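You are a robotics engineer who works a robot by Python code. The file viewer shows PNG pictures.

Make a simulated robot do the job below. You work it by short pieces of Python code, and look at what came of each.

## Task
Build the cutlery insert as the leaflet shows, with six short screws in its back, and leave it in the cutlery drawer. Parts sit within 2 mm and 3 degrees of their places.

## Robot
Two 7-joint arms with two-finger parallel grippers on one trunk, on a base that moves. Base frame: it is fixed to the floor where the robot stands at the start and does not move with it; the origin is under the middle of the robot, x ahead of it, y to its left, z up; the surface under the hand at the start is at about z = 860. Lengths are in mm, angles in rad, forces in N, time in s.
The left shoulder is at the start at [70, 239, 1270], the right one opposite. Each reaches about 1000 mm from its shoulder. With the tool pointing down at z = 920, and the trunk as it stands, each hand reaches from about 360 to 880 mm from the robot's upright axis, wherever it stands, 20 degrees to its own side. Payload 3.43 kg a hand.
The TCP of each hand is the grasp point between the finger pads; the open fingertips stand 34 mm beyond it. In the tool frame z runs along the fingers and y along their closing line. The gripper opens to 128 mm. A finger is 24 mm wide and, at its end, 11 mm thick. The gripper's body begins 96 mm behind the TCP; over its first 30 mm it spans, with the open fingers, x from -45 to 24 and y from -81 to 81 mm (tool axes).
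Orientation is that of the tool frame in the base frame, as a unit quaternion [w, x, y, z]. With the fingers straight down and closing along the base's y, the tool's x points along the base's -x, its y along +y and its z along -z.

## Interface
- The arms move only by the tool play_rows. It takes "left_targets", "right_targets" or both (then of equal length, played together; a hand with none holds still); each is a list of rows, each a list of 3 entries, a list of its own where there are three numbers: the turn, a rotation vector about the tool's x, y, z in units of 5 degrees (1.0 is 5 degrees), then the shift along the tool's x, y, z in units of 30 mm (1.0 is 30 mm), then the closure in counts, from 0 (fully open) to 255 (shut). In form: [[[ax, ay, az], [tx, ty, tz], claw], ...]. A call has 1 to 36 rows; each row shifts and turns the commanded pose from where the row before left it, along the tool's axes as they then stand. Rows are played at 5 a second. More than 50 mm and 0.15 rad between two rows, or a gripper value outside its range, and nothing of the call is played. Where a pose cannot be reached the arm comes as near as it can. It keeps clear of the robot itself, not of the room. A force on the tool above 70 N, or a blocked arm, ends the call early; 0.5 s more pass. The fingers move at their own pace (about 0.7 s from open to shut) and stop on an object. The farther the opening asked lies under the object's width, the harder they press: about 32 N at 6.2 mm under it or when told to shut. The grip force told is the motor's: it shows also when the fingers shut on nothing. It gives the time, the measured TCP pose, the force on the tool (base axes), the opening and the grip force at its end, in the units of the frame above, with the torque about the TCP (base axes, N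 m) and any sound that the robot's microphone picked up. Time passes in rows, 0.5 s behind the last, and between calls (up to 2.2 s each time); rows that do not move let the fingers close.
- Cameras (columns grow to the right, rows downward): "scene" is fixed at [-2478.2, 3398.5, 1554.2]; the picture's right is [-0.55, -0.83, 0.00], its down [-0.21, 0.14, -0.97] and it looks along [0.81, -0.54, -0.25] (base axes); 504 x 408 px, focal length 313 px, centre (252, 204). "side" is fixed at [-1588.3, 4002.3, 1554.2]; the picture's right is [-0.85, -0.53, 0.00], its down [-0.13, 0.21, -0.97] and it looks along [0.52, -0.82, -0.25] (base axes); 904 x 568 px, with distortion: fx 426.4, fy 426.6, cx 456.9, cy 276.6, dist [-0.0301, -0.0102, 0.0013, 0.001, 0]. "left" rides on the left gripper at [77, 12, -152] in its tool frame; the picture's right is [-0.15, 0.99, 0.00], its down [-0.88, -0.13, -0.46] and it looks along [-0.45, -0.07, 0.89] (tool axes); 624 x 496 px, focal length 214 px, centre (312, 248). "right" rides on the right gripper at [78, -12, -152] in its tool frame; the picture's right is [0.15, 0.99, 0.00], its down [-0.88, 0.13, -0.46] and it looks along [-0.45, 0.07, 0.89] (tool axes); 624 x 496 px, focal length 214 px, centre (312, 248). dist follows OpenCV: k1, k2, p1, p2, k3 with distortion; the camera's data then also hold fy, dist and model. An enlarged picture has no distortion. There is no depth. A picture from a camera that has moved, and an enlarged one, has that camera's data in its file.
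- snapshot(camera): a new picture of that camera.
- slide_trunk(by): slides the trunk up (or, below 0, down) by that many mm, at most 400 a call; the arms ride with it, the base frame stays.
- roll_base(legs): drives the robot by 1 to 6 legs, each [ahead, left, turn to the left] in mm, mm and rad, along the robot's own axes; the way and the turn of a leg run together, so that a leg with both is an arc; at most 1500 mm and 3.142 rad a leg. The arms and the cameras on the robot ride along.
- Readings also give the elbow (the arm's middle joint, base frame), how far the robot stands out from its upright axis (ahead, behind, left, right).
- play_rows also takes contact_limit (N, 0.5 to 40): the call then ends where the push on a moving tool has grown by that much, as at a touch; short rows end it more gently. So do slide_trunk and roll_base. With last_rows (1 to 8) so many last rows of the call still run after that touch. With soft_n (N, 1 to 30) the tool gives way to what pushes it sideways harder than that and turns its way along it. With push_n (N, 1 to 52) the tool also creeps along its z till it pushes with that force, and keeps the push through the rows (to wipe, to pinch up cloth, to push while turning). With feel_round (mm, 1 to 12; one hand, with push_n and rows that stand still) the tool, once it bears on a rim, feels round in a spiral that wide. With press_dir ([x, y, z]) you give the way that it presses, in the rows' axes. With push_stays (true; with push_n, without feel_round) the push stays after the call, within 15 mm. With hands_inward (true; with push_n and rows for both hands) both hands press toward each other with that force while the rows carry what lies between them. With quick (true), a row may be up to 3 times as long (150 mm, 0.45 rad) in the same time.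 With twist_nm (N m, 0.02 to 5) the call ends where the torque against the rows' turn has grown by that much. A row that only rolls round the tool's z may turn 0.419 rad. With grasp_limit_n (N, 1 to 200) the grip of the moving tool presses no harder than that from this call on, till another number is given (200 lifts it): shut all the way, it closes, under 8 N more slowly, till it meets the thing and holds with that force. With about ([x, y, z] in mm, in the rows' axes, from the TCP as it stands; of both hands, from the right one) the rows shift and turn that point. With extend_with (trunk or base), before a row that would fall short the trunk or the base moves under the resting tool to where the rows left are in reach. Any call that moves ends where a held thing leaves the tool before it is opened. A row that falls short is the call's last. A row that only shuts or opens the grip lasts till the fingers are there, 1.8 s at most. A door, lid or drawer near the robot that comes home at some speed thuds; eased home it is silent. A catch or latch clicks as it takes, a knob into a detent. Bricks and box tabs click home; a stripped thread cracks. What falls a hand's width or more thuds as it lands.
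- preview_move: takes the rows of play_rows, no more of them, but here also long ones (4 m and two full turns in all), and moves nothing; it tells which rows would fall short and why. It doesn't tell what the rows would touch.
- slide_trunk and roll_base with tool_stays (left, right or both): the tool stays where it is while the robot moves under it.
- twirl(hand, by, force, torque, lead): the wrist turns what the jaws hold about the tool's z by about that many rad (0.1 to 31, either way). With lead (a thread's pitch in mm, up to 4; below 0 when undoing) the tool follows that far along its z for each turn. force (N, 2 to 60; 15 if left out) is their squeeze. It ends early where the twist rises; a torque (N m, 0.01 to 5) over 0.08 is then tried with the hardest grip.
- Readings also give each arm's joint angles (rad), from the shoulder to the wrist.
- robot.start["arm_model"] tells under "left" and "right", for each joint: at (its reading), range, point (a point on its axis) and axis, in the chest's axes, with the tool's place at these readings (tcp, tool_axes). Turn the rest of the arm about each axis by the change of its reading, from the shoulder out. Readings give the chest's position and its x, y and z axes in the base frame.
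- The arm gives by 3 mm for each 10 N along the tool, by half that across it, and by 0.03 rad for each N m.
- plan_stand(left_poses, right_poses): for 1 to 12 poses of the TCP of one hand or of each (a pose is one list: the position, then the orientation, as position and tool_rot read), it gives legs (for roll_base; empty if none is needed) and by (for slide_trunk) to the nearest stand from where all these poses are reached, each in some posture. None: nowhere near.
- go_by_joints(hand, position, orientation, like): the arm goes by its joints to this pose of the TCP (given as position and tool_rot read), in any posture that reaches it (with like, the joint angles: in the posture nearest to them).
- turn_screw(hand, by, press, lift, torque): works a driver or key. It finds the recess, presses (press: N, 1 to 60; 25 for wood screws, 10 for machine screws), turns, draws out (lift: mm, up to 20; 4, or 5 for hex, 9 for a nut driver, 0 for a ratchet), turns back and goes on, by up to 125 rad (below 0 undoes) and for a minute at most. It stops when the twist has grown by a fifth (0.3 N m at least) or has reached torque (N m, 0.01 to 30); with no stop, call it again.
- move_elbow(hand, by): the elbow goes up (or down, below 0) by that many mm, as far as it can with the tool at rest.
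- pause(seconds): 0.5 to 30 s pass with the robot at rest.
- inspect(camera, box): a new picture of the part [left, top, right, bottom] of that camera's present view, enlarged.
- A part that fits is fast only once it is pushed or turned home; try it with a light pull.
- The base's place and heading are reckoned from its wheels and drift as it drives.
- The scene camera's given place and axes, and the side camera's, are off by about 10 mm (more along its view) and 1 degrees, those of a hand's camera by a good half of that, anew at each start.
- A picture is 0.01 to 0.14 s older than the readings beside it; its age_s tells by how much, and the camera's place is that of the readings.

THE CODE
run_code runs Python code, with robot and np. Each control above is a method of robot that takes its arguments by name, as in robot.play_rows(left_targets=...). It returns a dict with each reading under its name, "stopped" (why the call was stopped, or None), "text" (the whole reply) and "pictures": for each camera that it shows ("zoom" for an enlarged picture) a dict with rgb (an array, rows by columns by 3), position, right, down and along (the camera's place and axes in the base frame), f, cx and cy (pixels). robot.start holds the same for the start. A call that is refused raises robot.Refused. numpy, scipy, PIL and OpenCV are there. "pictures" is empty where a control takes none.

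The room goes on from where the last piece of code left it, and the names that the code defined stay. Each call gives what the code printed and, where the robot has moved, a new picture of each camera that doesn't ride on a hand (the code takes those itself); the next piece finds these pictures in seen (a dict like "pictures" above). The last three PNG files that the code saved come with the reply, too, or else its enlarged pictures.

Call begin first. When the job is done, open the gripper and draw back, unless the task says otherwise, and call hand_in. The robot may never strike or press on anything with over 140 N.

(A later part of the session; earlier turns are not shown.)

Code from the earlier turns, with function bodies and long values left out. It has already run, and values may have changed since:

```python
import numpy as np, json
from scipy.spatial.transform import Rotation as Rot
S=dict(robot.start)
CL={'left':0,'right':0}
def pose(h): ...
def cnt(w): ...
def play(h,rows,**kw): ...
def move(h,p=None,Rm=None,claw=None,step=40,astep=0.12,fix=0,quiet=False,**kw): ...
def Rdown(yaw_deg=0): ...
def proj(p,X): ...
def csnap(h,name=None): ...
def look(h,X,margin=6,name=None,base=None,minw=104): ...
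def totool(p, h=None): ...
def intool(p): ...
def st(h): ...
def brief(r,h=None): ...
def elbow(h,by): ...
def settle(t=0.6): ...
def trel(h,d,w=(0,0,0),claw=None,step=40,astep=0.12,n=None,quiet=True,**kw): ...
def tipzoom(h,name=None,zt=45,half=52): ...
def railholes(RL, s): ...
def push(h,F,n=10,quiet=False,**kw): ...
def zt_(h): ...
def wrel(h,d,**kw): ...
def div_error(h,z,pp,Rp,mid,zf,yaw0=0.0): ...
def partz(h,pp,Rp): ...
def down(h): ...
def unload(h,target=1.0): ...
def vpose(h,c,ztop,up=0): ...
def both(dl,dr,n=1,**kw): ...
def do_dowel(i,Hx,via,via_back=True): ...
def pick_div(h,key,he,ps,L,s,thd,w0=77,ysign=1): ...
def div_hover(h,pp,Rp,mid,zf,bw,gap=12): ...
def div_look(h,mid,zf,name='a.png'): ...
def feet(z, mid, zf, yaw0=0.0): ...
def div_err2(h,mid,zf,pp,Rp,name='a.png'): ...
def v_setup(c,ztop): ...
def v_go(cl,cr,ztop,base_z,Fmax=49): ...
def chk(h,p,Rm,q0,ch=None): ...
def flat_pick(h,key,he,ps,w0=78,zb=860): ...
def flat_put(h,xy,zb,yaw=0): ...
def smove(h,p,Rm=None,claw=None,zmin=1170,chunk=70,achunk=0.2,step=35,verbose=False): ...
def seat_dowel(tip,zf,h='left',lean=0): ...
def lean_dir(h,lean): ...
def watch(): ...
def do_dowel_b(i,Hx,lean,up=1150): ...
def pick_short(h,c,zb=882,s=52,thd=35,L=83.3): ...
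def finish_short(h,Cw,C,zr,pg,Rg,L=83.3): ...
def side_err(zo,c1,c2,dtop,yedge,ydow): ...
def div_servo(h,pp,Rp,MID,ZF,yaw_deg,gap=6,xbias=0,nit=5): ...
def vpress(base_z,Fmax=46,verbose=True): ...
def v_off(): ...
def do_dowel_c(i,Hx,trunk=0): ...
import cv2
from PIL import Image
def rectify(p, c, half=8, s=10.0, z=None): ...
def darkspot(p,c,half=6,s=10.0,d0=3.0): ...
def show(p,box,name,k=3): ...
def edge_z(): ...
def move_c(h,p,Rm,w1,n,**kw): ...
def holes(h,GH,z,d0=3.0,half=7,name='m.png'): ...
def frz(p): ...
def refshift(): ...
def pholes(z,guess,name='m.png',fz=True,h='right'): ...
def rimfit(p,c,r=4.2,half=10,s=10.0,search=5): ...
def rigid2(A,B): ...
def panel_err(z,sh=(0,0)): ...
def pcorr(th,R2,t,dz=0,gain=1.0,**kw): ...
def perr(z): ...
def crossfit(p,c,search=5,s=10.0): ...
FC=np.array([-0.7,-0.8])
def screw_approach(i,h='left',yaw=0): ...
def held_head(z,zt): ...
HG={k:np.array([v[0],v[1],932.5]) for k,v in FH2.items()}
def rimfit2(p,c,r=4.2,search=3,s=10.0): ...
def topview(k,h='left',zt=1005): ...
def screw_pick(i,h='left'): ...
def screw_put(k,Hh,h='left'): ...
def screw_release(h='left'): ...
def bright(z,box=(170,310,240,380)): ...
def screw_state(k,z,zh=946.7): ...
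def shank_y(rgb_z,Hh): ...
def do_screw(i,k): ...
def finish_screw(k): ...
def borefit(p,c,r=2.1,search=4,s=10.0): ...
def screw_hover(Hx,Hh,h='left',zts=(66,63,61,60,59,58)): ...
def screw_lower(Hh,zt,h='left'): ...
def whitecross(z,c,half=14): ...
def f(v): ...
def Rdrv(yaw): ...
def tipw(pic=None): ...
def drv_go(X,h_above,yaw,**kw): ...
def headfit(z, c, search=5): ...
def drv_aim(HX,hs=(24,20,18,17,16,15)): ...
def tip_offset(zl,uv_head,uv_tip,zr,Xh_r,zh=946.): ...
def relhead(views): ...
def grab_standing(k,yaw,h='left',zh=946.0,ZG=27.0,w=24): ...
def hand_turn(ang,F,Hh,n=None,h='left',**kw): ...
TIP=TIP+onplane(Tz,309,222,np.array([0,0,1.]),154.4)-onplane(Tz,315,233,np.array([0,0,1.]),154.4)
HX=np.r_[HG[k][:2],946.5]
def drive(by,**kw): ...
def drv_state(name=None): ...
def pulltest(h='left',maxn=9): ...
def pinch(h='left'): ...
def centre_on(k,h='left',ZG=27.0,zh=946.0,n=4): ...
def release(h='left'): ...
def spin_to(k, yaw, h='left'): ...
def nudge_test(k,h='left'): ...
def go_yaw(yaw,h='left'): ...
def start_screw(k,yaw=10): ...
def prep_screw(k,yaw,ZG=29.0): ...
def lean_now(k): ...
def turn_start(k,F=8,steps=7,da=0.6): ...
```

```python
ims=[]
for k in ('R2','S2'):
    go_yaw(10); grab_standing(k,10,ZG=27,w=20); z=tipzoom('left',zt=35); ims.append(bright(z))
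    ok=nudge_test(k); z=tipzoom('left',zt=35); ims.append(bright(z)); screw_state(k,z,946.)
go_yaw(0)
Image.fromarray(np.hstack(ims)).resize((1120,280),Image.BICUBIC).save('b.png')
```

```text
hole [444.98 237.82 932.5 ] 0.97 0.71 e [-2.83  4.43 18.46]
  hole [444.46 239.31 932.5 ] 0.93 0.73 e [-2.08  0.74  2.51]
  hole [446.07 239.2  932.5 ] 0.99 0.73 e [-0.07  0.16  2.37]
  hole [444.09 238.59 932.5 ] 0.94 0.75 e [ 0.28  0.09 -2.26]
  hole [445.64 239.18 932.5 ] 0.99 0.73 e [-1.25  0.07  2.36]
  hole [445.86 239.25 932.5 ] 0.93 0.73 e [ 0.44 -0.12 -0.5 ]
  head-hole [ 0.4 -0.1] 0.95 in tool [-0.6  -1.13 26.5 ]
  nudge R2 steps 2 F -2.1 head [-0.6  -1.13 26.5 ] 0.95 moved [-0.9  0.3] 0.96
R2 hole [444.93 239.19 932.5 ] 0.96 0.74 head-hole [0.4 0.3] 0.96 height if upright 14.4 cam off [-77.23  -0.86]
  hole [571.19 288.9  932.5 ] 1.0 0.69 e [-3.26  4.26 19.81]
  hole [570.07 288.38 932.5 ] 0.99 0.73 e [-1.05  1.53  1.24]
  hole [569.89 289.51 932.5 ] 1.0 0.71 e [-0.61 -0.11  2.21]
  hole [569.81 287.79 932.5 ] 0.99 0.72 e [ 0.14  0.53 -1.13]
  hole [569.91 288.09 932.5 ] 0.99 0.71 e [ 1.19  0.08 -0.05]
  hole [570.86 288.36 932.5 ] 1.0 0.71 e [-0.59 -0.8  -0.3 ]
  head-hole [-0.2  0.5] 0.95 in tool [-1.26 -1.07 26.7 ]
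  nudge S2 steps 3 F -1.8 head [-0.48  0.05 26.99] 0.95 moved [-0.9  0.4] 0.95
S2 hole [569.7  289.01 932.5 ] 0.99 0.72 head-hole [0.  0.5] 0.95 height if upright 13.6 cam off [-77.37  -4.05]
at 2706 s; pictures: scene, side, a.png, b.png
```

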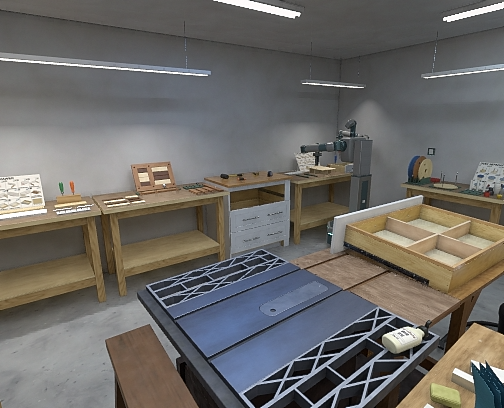

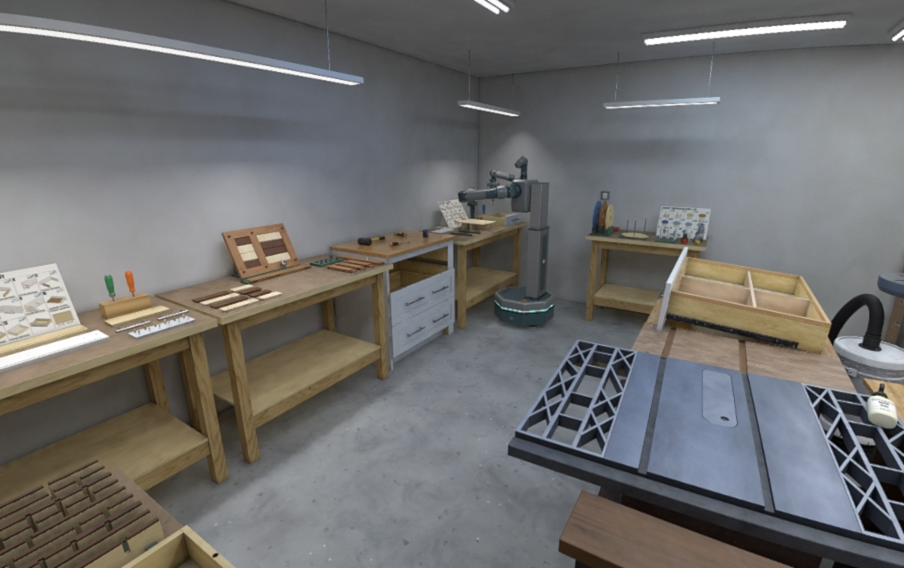

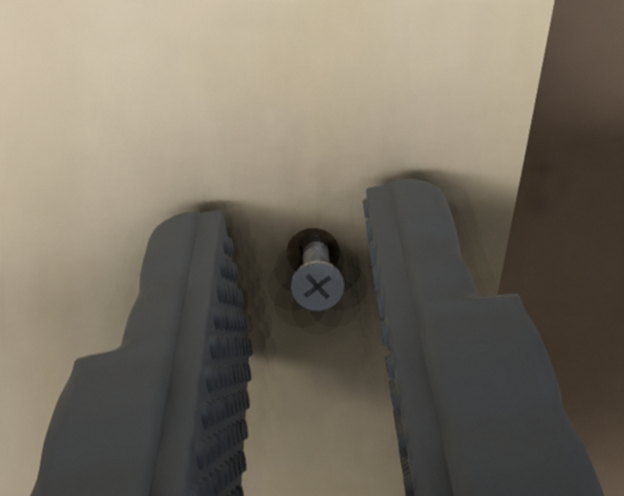

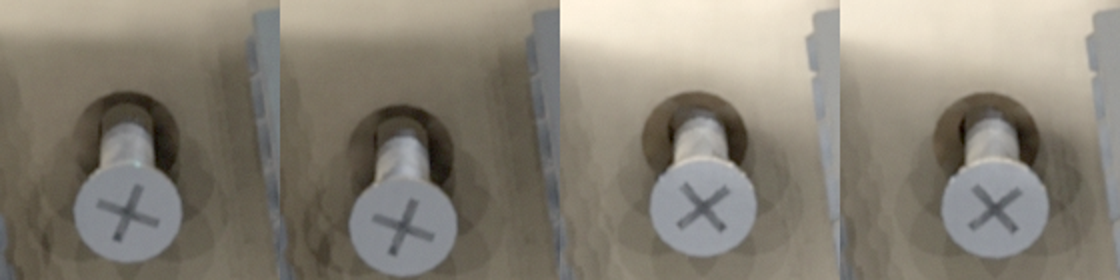

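```python
def drv_setup(k,lp,yaw=-150):
    global HX
    HX=np.r_[HG[k][:2],946.0]
    p0=pose('left')[0]; move('left',[p0[0],max(p0[1],lp[1]),1020],Rdown(0),claw=cnt(60),quiet=True); move('left',lp,Rdown(0),quiet=True)
    p0,R0=pose('right')
    if p0[2]<1140: wrel('right',[0,0,1145-p0[2]],step=15)
    # turn the wrist back through the middle of its range
    q7=S['right_joint angles'][6]
    if abs(q7-0.3)>0.8:
        n=int(np.ceil(abs(q7-0.3)/0.25)); play('right',[[[0,0,float((0.3-q7)/n/np.radians(5))],[0,0,0],CL['right']]]*n)
    Rm=Rdrv(yaw); smove('right',HX+[0,0,50]-Rm@TIP,Rm,zmin=1270,achunk=0.5)
    drv_go(HX,30,yaw,fix=1); settle(); st('right')
    Xh,e=drv_aim(HX)
    r=trel('right',[e[0]*0.5,e[1]*0.5,e[2]-7],step=3,contact_limit=2.5); settle()
    zl=look('left',[HX],10); zr=tipzoom('right',zt=150)
    Xl,q,a=crossfit(zl,HX,8); print(Xl,q,proj(zl,Xl),proj(zl,Xl+[0,0,7]))
    im=zl['rgb'].copy(); u,v=np.round(proj(zl,Xl+[0,0,7])).astype(int); cv2.circle(im,(u,v),2,(255,0,0),-1)
    u,v=np.round(proj(zl,Xl)).astype(int); u=int(np.clip(u,120,504)); v=int(np.clip(v,100,396))
    Image.fromarray(np.hstack([im[v-100:v+100,u-120:u+120],zr['rgb'][130:330,190:430]])).resize((1200,500),Image.BICUBIC).save('a.png')
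    return zl,zr,Xl
zl,zr,Xl=drv_setup('R2',[520,470,1005])
```

```text
q [1.744, 0.272, -1.522, 2.054, -1.372, 1.587, 1.258] elbow [481.0, -100.0, 1350.2] out [570.0, 299.0, 622.0, 386.0]
  head [443.46 239.95 946.  ] 0.98 cross [-0.2 -0.1] 0.78 e [-1.3  -3.54  5.09]
  head [442.46 242.05 946.  ] 0.98 cross [-0.3 -0.1] 0.73 e [-1.45 -1.24  5.51]
  head [444.96 241.05 946.  ] 0.98 cross [-0.3 -0.1] 0.81 e [ 0.34 -0.7  -0.49]
  head [445.06 241.05 946.  ] 0.98 cross [-0.3 -0.1] 0.77 e [ 0.31 -0.7   0.6 ]
  head [442.96 240.15 946.  ] 0.99 cross [-0.2 -0.1] 0.86 e [-0.33  0.04  2.81]
[442.36 236.75 946.  ] 0.95 [281.51 230.06] [232.98 238.77]
at 2727 s; pictures: scene, side, b.png, a.png
```

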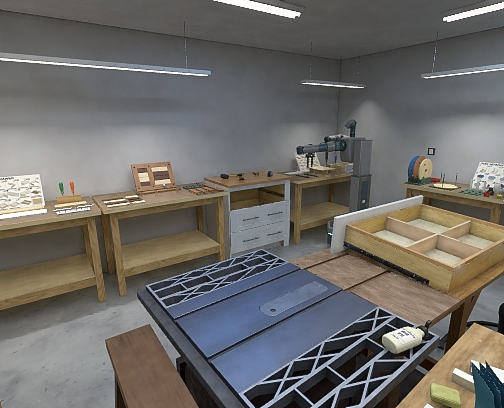

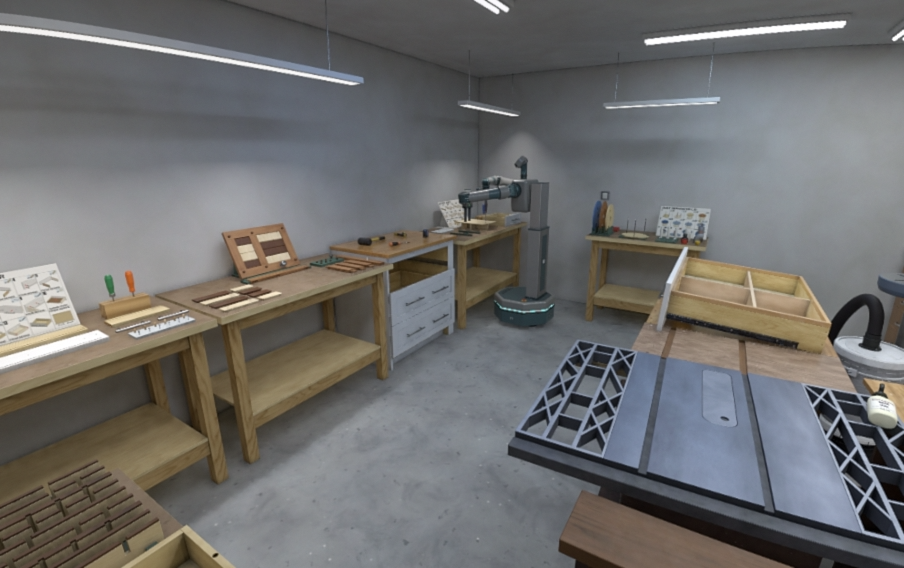

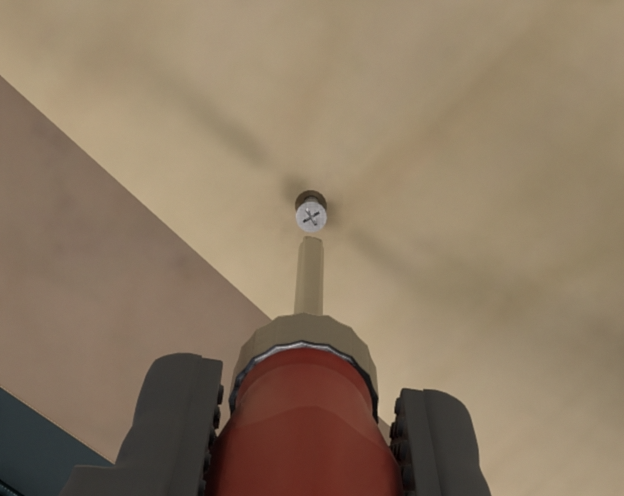

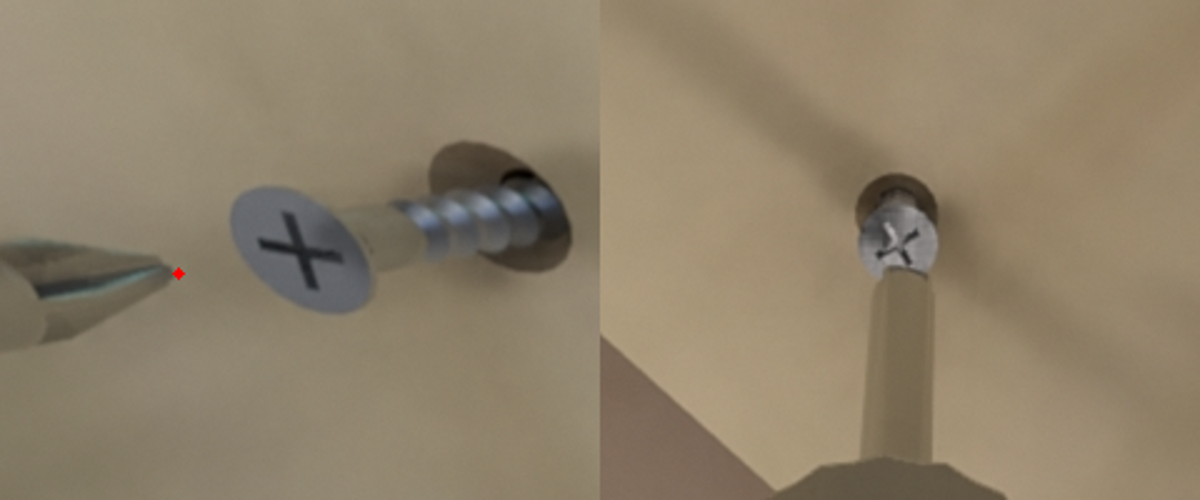

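```python
def drive_home(maxrad=56):
    tot=0; ims=[]
    for i in range(5):
        r=drive(min(45,maxrad-tot)); tot+=r['turned']
        zl=look('left',[HX-[0,0,8]],10); ims.append(zl['rgb'][148:348,162:462])
        if r['stopped'] or tot>maxrad-1: break
    print('total',tot)
    Image.fromarray(np.hstack(ims)).save('a.png'); return r
r=drive_home()
```

```text
{'stopped': None, 't': 2786.6, 'stops so far': 2, 'turned': 13.055}
 tip [443.96 241.6  951.25] -> [445.68 241.69 924.74] z [-0.03  0.   -1.  ] F [1.0, 0.4, 4.2] T [-0.05, -0.01, 0.01] q7 2.327 elbow [490.4, -89.4, 1231.3]
{'stopped': 'the work gives way under the push', 't': 2844.6, 'stops so far': 2, 'turned': 18.448}
 tip [445.68 241.69 924.74] -> [444.89 241.27 904.94] z [-0.03 -0.   -1.  ] F [-0.1, 0.3, -0.4] T [0.03, 0.03, -0.01] q7 2.047 elbow [483.8, -78.3, 1184.6]
total 31.503
at 2845 s; pictures: scene, side, a.png
```

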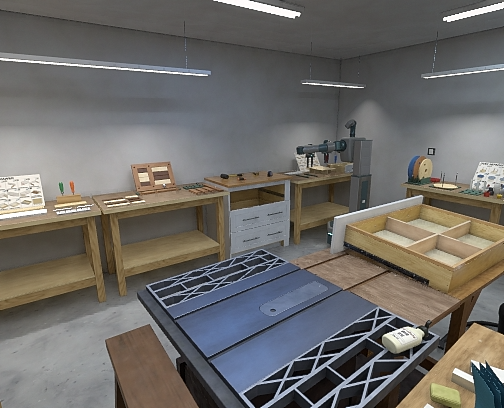

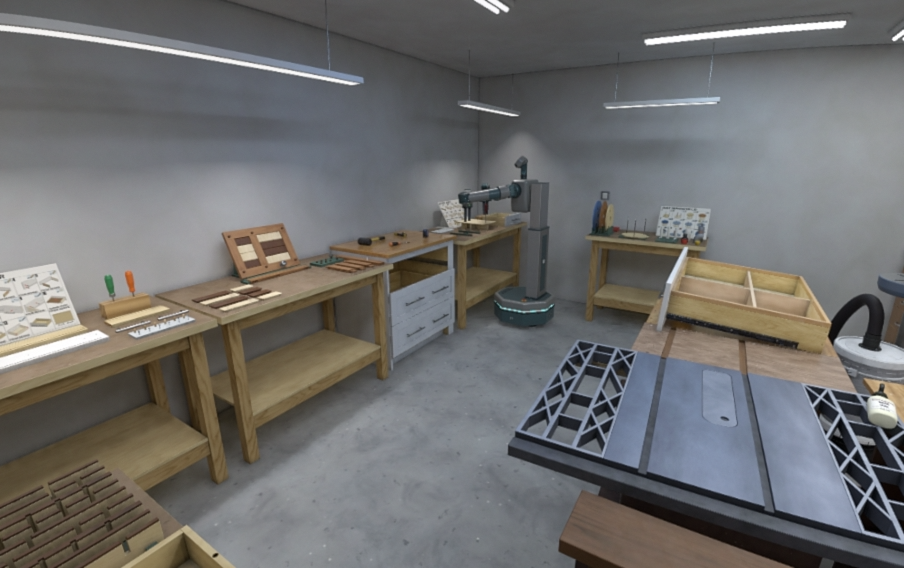

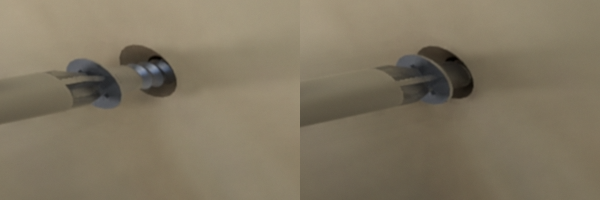

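```python
pr=csnap('right','r.png'); pl=csnap('left','l.png'); brief(S,'right'); st('right')
p0,R0=pose('right')
z=look('left',[p0+R0@[0,0,-100],p0+R0@[0,0,60]],10,name='a.png')
```

```text
t=2844.6 stop=the work gives way under the push
 right p=[444.9, 241.3, 1050.9] z=[-0.029, -0.004, -1.0] y=[-0.254, -0.967, 0.012] F=[-0.1, 0.3, -0.4] T=[0.03, 0.03, -0.01] w=26.7 g=26.4
 extra {'turned': 18.448}
  q [1.332, 0.229, -1.269, 2.065, -1.641, 1.894, 2.047] elbow [483.8, -78.3, 1184.6] out [570.0, 299.0, 622.0, 380.0]
at 2845 s; pictures: r.png, l.png, a.png
```

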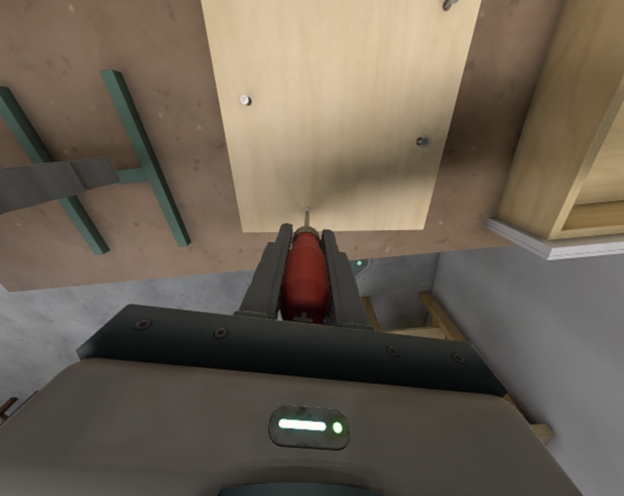

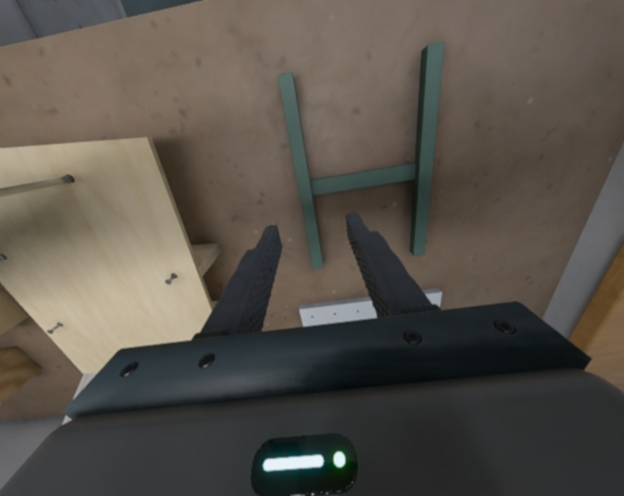

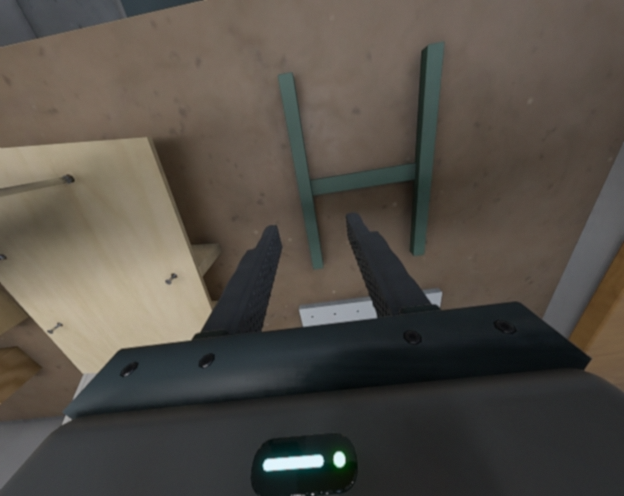

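```python
elbow('right',110)
print(zt_('right'))
for F in (25,32,36,38):
    r=push('right',F,10,quiet=True); print(F,r['right_position'],r['right_mean force'],r['right_wrist_torque'],r['right_width'],r['stopped'])
    if r['stopped']: break
zl=look('left',[HX-[0,0,8]],10,name='a.png'); pr=csnap('right','r.png')
```

```text
right elbow [487.7, -95.6, 1287.4] [1.613, 0.271, -1.56, 2.063, -1.497, 1.564, 2.049] None {}
1050.9
25 [445.4, 241.1, 1048.1] [-0.84, -0.48, 20.28] [-0.04, 0.12, 0.0] 27.0 None
32 [446.5, 242.8, 1050.7] [-0.39, -0.73, 29.2] [-0.18, 0.05, -0.01] 27.0 None
36 [445.6, 242.1, 1045.5] [0.34, -0.85, 32.59] [-0.23, 0.04, -0.04] 27.2 None
38 [445.8, 242.6, 1039.3] [-0.01, -0.85, 33.31] [-0.15, 0.0, -0.01] 27.1 None
at 2855 s; pictures: scene, side, a.png, r.png
```

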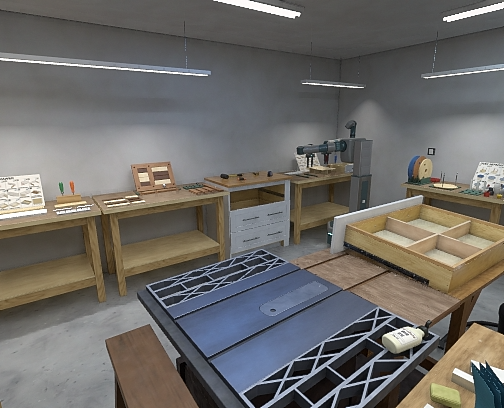

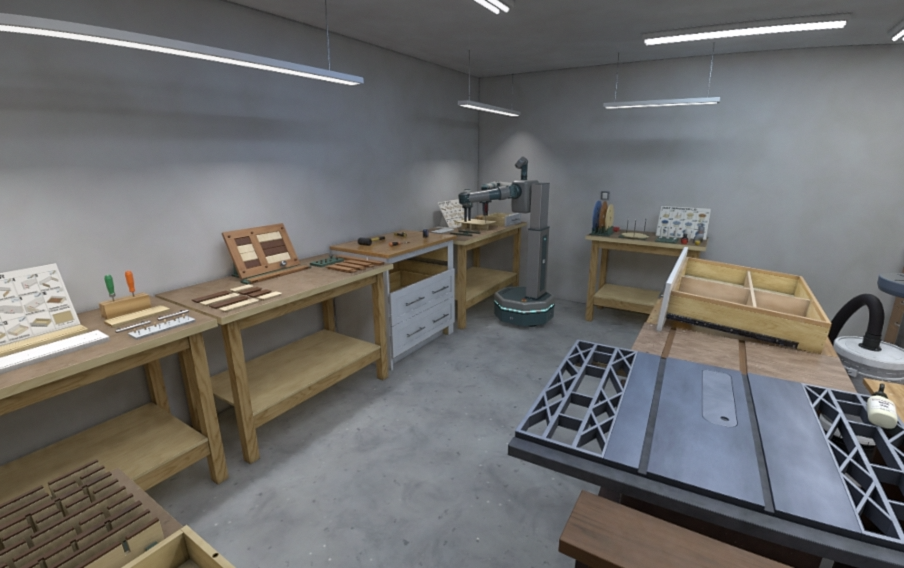

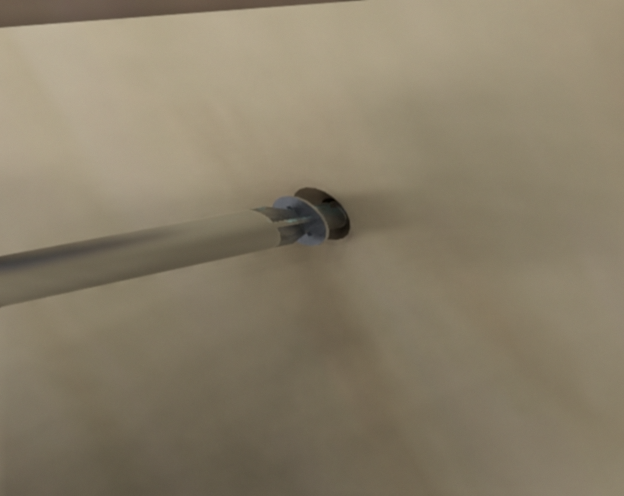

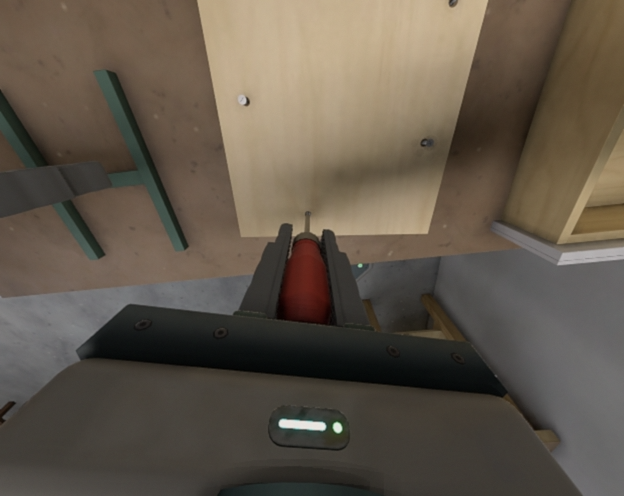

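```python
for i in range(5):
    r=push('right',39,8,quiet=True); print(r['right_position'],r['right_mean force'],r['right_wrist_torque'],r['right_width'],r['stopped'])
    if r['stopped'] or r['right_mean force'][2]>37.5 or r['right_position'][2]<1022: break
unload('right'); settle(); brief(S,'right')
zl=look('left',[HX-[0,0,8]],10,name='a.png'); pr=csnap('right','r.png')
```

```text
[445.6, 241.2, 1031.8] [-0.07, -1.21, 32.99] [-0.16, 0.05, 0.01] 27.0 None
[446.6, 241.4, 1027.6] [-0.09, -1.72, 33.65] [-0.28, 0.11, 0.0] 26.8 None
[446.6, 241.3, 1027.6] [0.28, -1.8, 37.83] [-0.21, 0.07, 0.0] 26.8 None
t=2863.4 stop=None
 right p=[446.4, 240.5, 1027.8] z=[-0.025, -0.003, -1.0] y=[-0.258, -0.966, 0.009] F=[0.6, -0.1, 2.0] T=[0.01, -0.12, 0.02] w=26.8 g=25.5
 extra {'left_mean force': [0.05, -0.03, 0.05], 'right_mean force': [0.89, 0.22, 3.6]}
at 2863 s; pictures: scene, side, a.png, r.png
```

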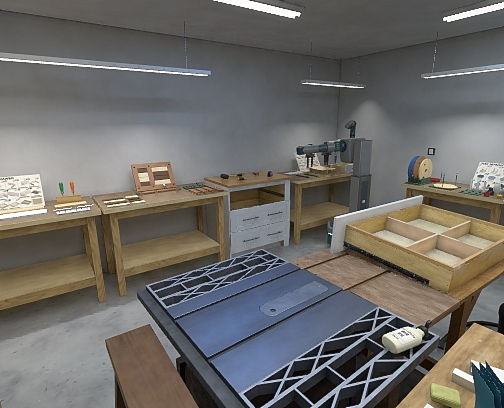

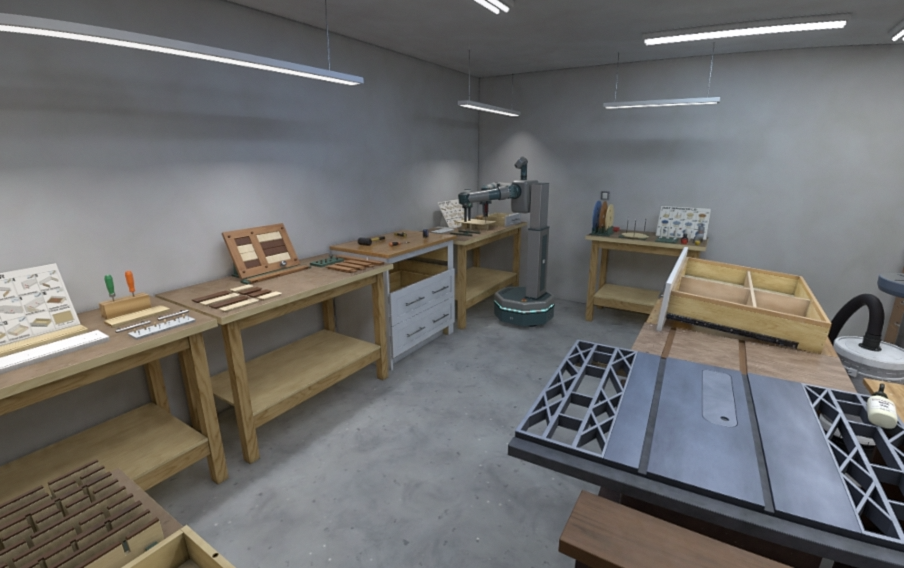

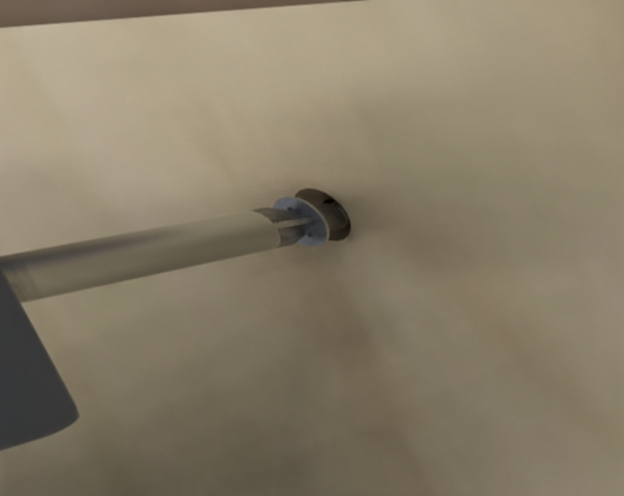

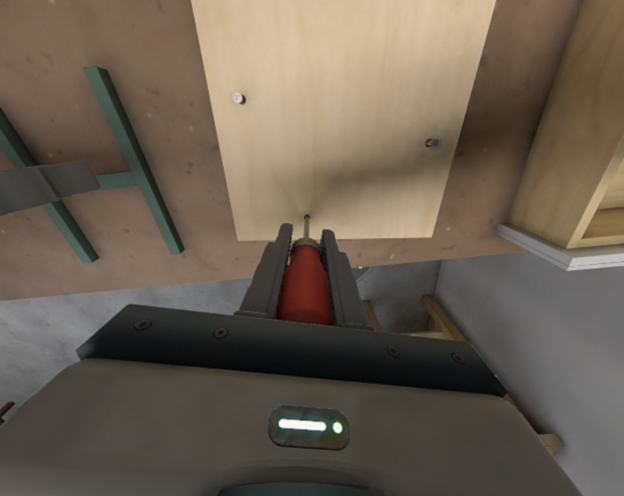

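```python
zr=tipzoom('right','b.png',zt=96); p0,R0=totool(zr)
Xh,q=headfit(zr,np.r_[tipw()[:2],936.5],6); print(Xh,q,R0.T@(Xh-p0))
TIP=R0.T@(Xh-[0,0,3.3]-p0); print(TIP)
def Rdrv(yaw):
    ax=TIP-np.array([0,-1.2,-96]); ax/=np.linalg.norm(ax)
    w=np.cross(ax,[0,0,1.]); return Rdown(yaw)@Rot.from_rotvec(w*0.5).as_matrix()
r=wrel('right',[0,0,12],step=3,contact_limit=6,quiet=False); assert not r['stopped']
wrel('right',[0,0,20],step=8); settle()
zr=tipzoom('right','a.png',zt=96); print(proj(intool(zr),TIP))
```

```text
[443.81 240.18 936.5 ] 0.52 [ 0.16 -1.3  91.05]
[ 0.22 -1.33 94.35]
t=2864.7 stop=None
 right p=[445.3, 241.4, 1037.1] z=[-0.029, -0.002, -1.0] y=[-0.256, -0.967, 0.01] F=[0.7, 0.9, -0.4] T=[-0.03, -0.02, 0.0] w=26.8 g=25.3
[305.85 248.74]
at 2866 s; pictures: scene, side, b.png, a.png
```

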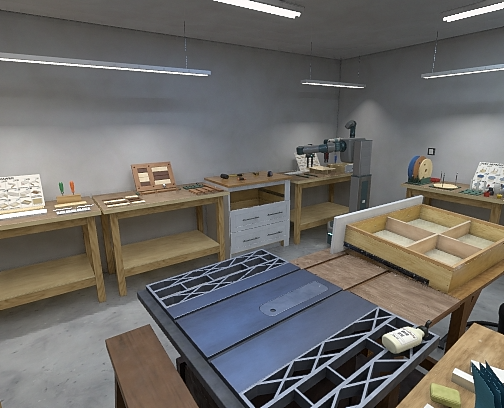

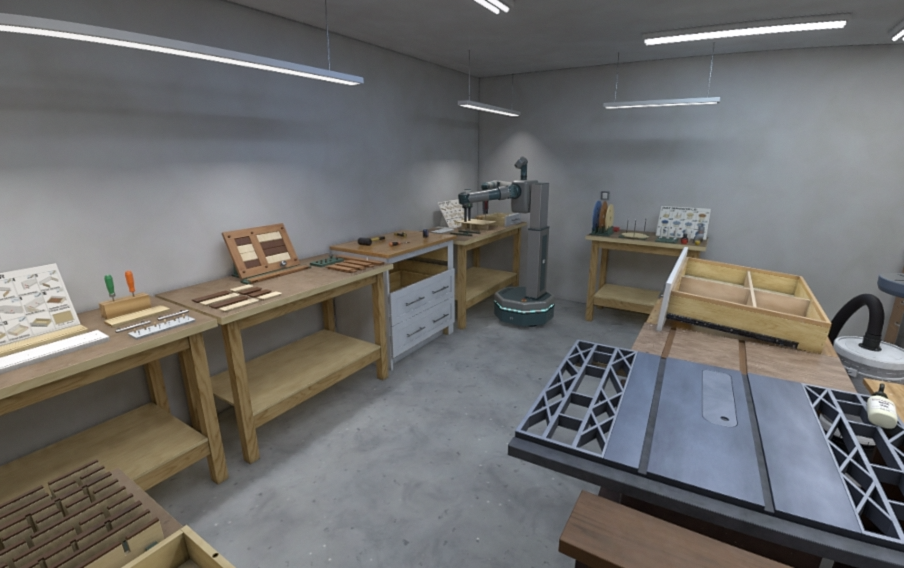

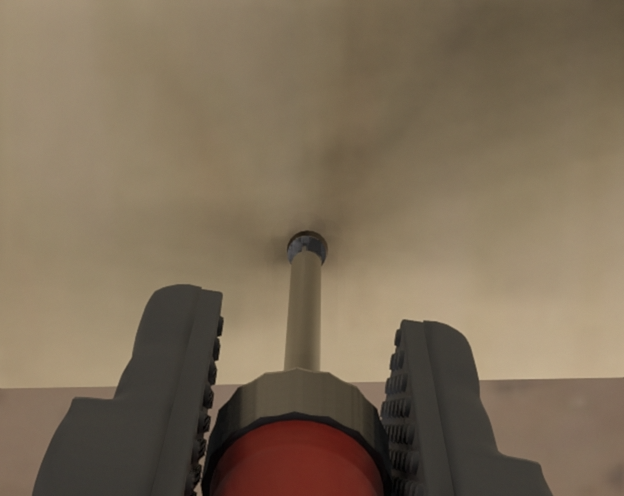

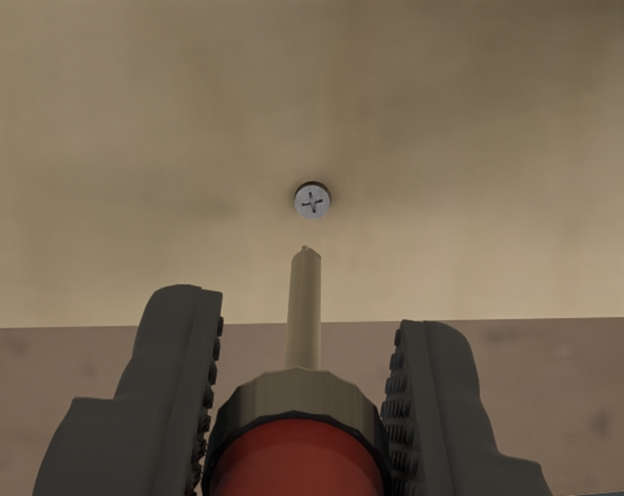

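```python
def drv_aim(HX,hs=(24,20,18,17,16,15)):
    for it,hh in enumerate(hs):
        zr=tipzoom('right',zt=100); p0,R0=totool(zr)
        Xh,q=headfit(zr,HX,9 if it==0 else 3.5); X2,q2,a=crossfit(zr,Xh,1.5); e=R0.T@(Xh-p0)-TIP-[0,0,hh]
        print('  head',Xh,q,'cross',(X2-Xh)[:2],q2,'e',e); assert q>0.4
        HX=Xh
        if (it>0 and np.abs(e[:2]).max()<0.6) or it==len(hs)-1: break
        trel('right',[e[0]*0.75,e[1]*0.75,max(e[2],0.5)],step=4); settle()
    return Xh,e+[0,0,hh]
def drv_setup(k,lp,yaw=-150,zh=946.0):
    global HX
    HX=np.r_[HG[k][:2],zh]
    p0=pose('left')[0]
    if np.linalg.norm(p0-lp)>10: move('left',[p0[0],max(p0[1],lp[1]),1020],Rdown(0),claw=cnt(60),quiet=True); move('left',lp,Rdown(0),quiet=True)
    p0,R0=pose('right')
    if p0[2]<1080: wrel('right',[0,0,1085-p0[2]],step=15)
    q7=S['right_joint angles'][6]
    if abs(q7-0.6)>0.8:
        n=int(np.ceil(abs(q7-0.6)/0.25)); play('right',[[[0,0,float((0.6-q7)/n/np.radians(5))],[0,0,0],CL['right']]]*n)
    Rm=Rdrv(yaw); smove('right',np.r_[HX[:2],995.]-Rm@TIP,Rm,zmin=1270,achunk=0.5)
    drv_go(HX,30,yaw,fix=1); settle(); st('right')
    Xh,e=drv_aim(HX)
    r=trel('right',[e[0]*0.5,e[1]*0.5,e[2]-7],step=3,contact_limit=2.5); settle(); assert not r['stopped']
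    zl=look('left',[HX],10); zr=tipzoom('right',zt=100)
    Xl,q,a=crossfit(zl,HX,8); print(Xl,q)
    im=zl['rgb'].copy(); u,v=np.round(proj(zl,Xl+[0,0,7])).astype(int); cv2.circle(im,(u,v),2,(255,0,0),-1)
    u,v=np.round(proj(zl,Xl)).astype(int); u=int(np.clip(u,120,504)); v=int(np.clip(v,100,396))
    Image.fromarray(np.hstack([im[v-100:v+100,u-120:u+120],zr['rgb'][150:350,190:430]])).resize((1200,500),Image.BICUBIC).save('b.png')
    return zl,zr,Xl
zl,zr,Xl=drv_setup('R2',[520,470,1005],zh=936.5)
```

```text
q [1.592, 0.274, -1.518, 2.086, -1.532, 1.613, 1.279] elbow [486.4, -95.6, 1279.7] out [570.0, 299.0, 622.0, 388.0]
  head [442.36 240.15 936.5 ] 0.98 cross [-0.2  0. ] 0.83 e [-2.03 -2.97  5.43]
  head [443.16 240.95 936.5 ] 0.99 cross [-0.2 -0.1] 0.83 e [-0.11 -0.96  4.92]
  head [441.76 240.55 936.5 ] 0.99 cross [-0.1 -0.1] 0.82 e [0.12 0.01 1.52]
[441.66 238.15 936.5 ] 0.93
at 2879 s; pictures: scene, side, b.png
```

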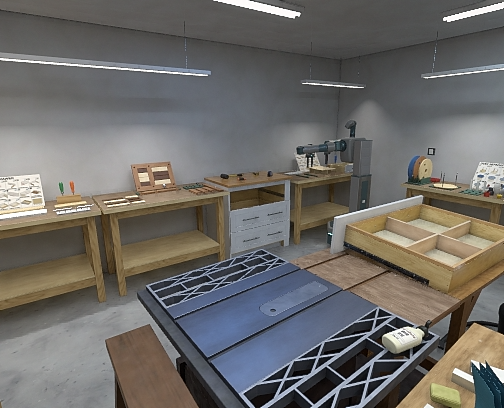

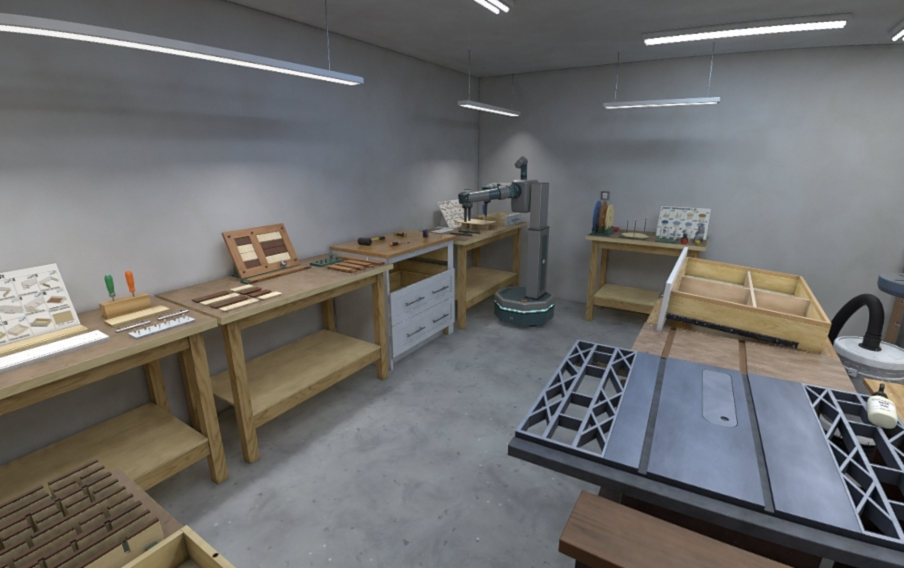

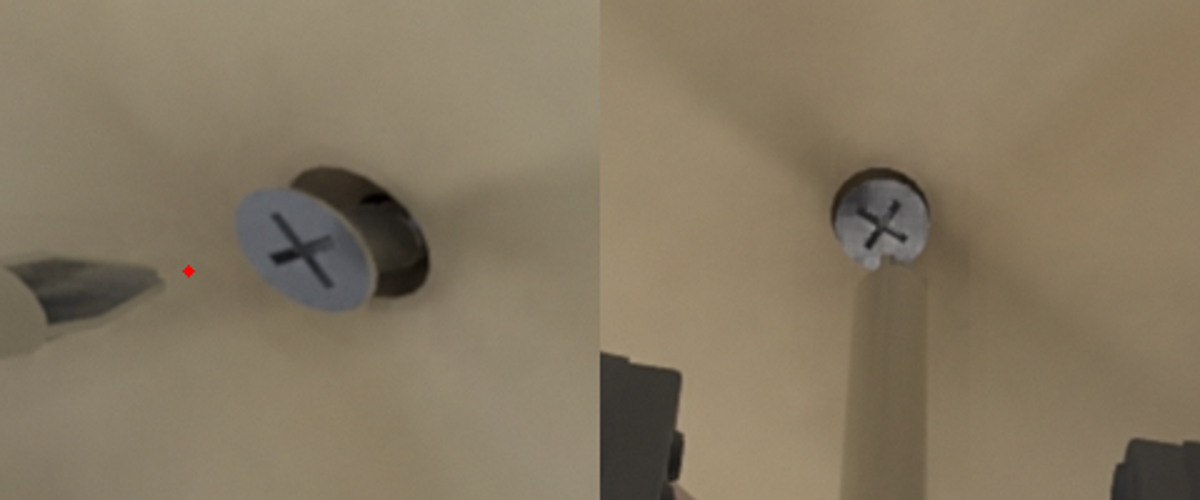

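```python
HX[2]=946; r=drive_home(maxrad=24)
```

```text
{'stopped': 'it turns freely and follows no thread', 't': 2924.1, 'stops so far': 2, 'turned': 13.771}
 tip [443.98 239.06 944.05] -> [449.44 244.91 932.05] z [-0.02 -0.01 -1.  ] F [0.6, 1.1, 5.6] T [0.12, -0.08, -0.03] q7 2.225 elbow [477.7, -79.1, 1164.3]
total 13.771
at 2924 s; pictures: scene, side, a.png
```

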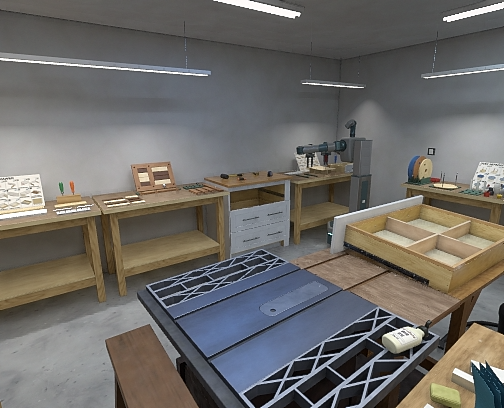

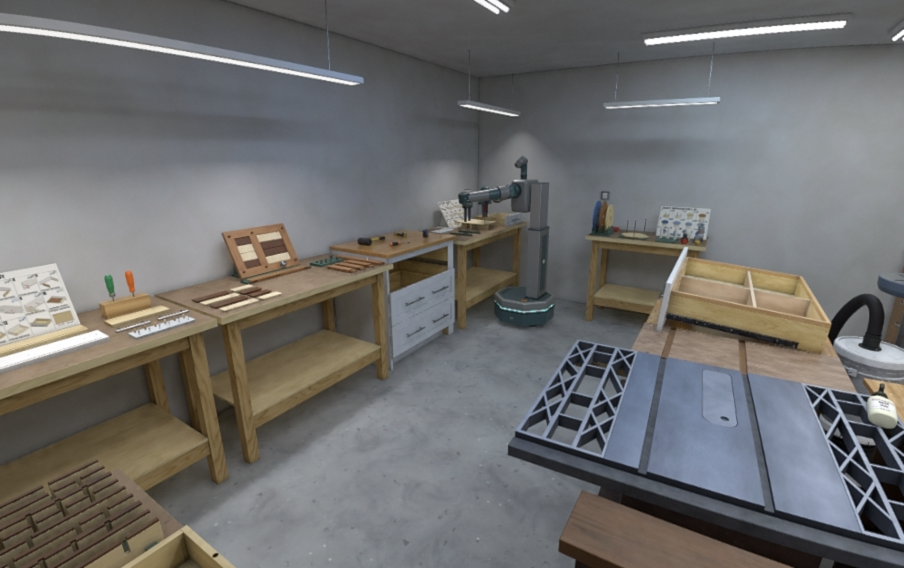

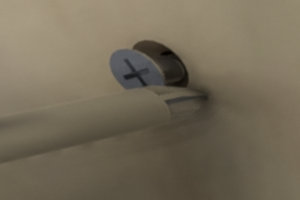

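```python
r=wrel('right',[0,0,35],step=5); settle()
zr=tipzoom('right','a.png',zt=96); print(proj(intool(zr),TIP), S['right_width'])
zl,zr,Xl=drv_setup('R2',[520,470,1005],zh=936.5)
```

```text
[305.85 248.74] 26.8
  q [1.552, 0.264, -1.484, 2.082, -1.553, 1.656, 1.293] elbow [491.0, -94.6, 1272.0] out [570.0, 299.0, 622.0, 386.0]
  head [443.16 240.55 936.5 ] 0.99 cross [-0.1 -0.1] 0.9 e [-2.15 -1.24  4.48]
  head [442.76 239.05 936.5 ] 0.98 cross [-0.1 -0.1] 0.87 e [-2.01 -0.14  5.11]
  head [442.26 239.55 936.5 ] 0.98 cross [-0.1  0. ] 0.84 e [0.39 0.01 1.3 ]
[441.66 237.95 936.5 ] 0.92
at 2940 s; pictures: scene, side, a.png, b.png
```

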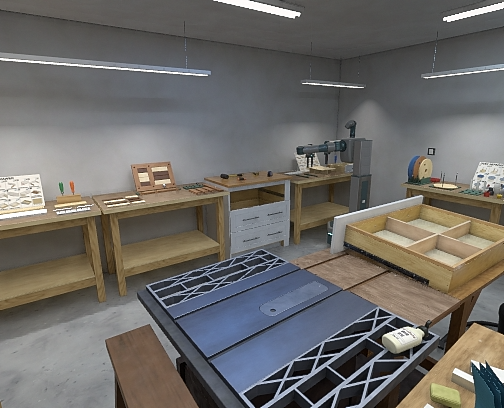

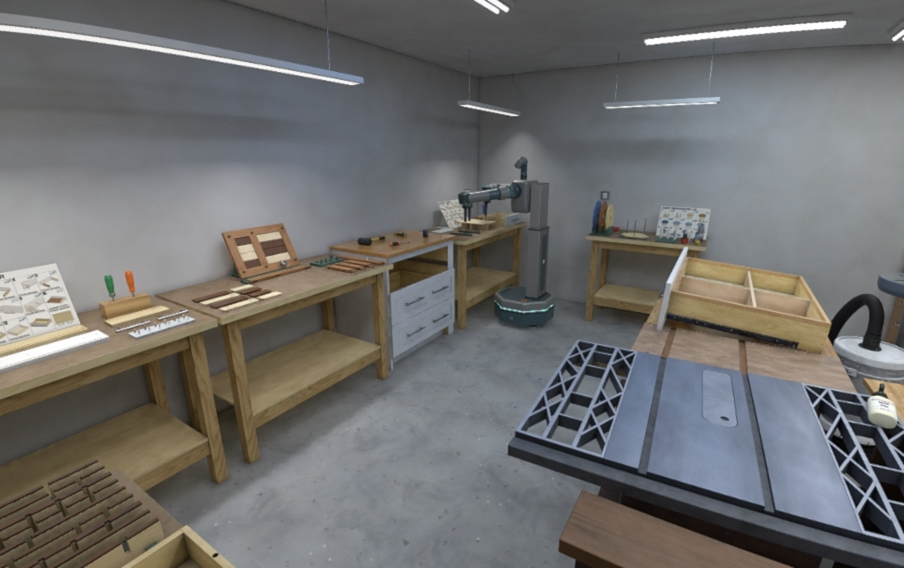

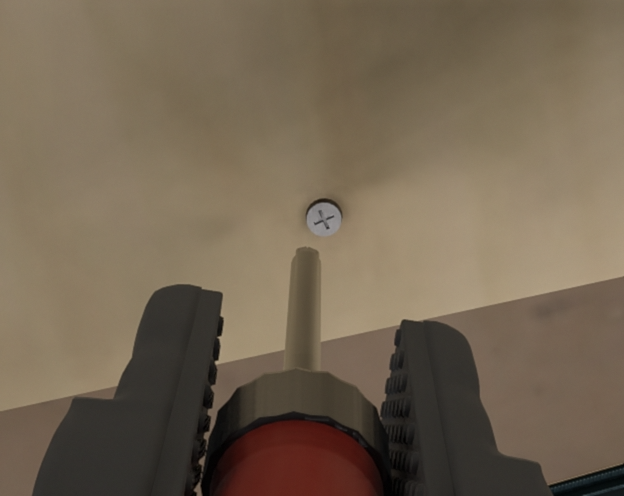

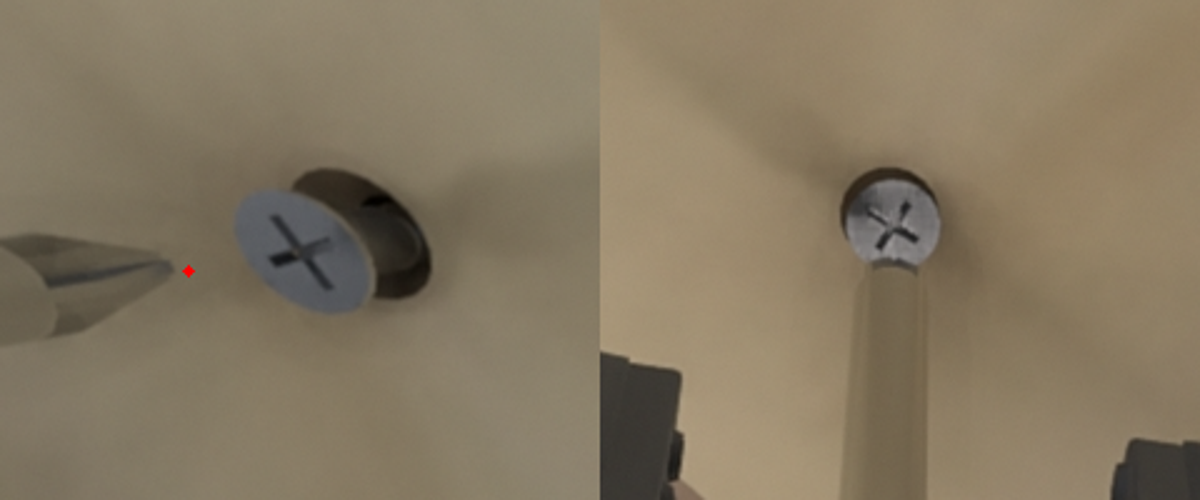

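```python
def spin(ang,F,per=0.1,hold=2,**kw):
    n=int(np.ceil(abs(ang)/per))
    rows=[[[0,0,float(ang/n/np.radians(5))],[0,0,0],CL['right']]]*n+[[[0,0,0],[0,0,0],CL['right']]]*hold
    assert len(rows)<=36
    r=play('right',rows,push_n=F,about=[float(x) for x in TIP],**kw)
    print('  spin',round(ang,2),F,'tip',tipw(),'F',r['right_force'],'T',r['right_wrist_torque'],'q7',r['right_joint angles'][6],r['stopped'],r.get('sound','')); return r
def side(k=None): return look('left',[np.r_[HX[:2],938]],10)['rgb'][148:348,162:462]
r=trel('right',[0,0,13],step=1,contact_limit=3); settle(); print(tipw(),S['right_mean force']); ims=[side()]
spin(-0.9,5); ims.append(side())
spin(1.7,8); ims.append(side())
Image.fromarray(np.hstack(ims)).resize((1350,300),Image.BICUBIC).save('a.png')
```

```text
[443.86 240.59 935.25] [-0.11, 0.88, -0.82]
  spin -0.9 5 tip [442.86 240.73 932.85] F [-2.5, -0.8, 5.8] T [0.01, 0.17, 0.02] q7 0.387 None 
  spin 1.7 8 tip [444.75 240.2  933.06] F [0.6, 0.7, 7.4] T [0.1, -0.15, 0.14] q7 2.089 None
at 2950 s; pictures: scene, side, a.png
```

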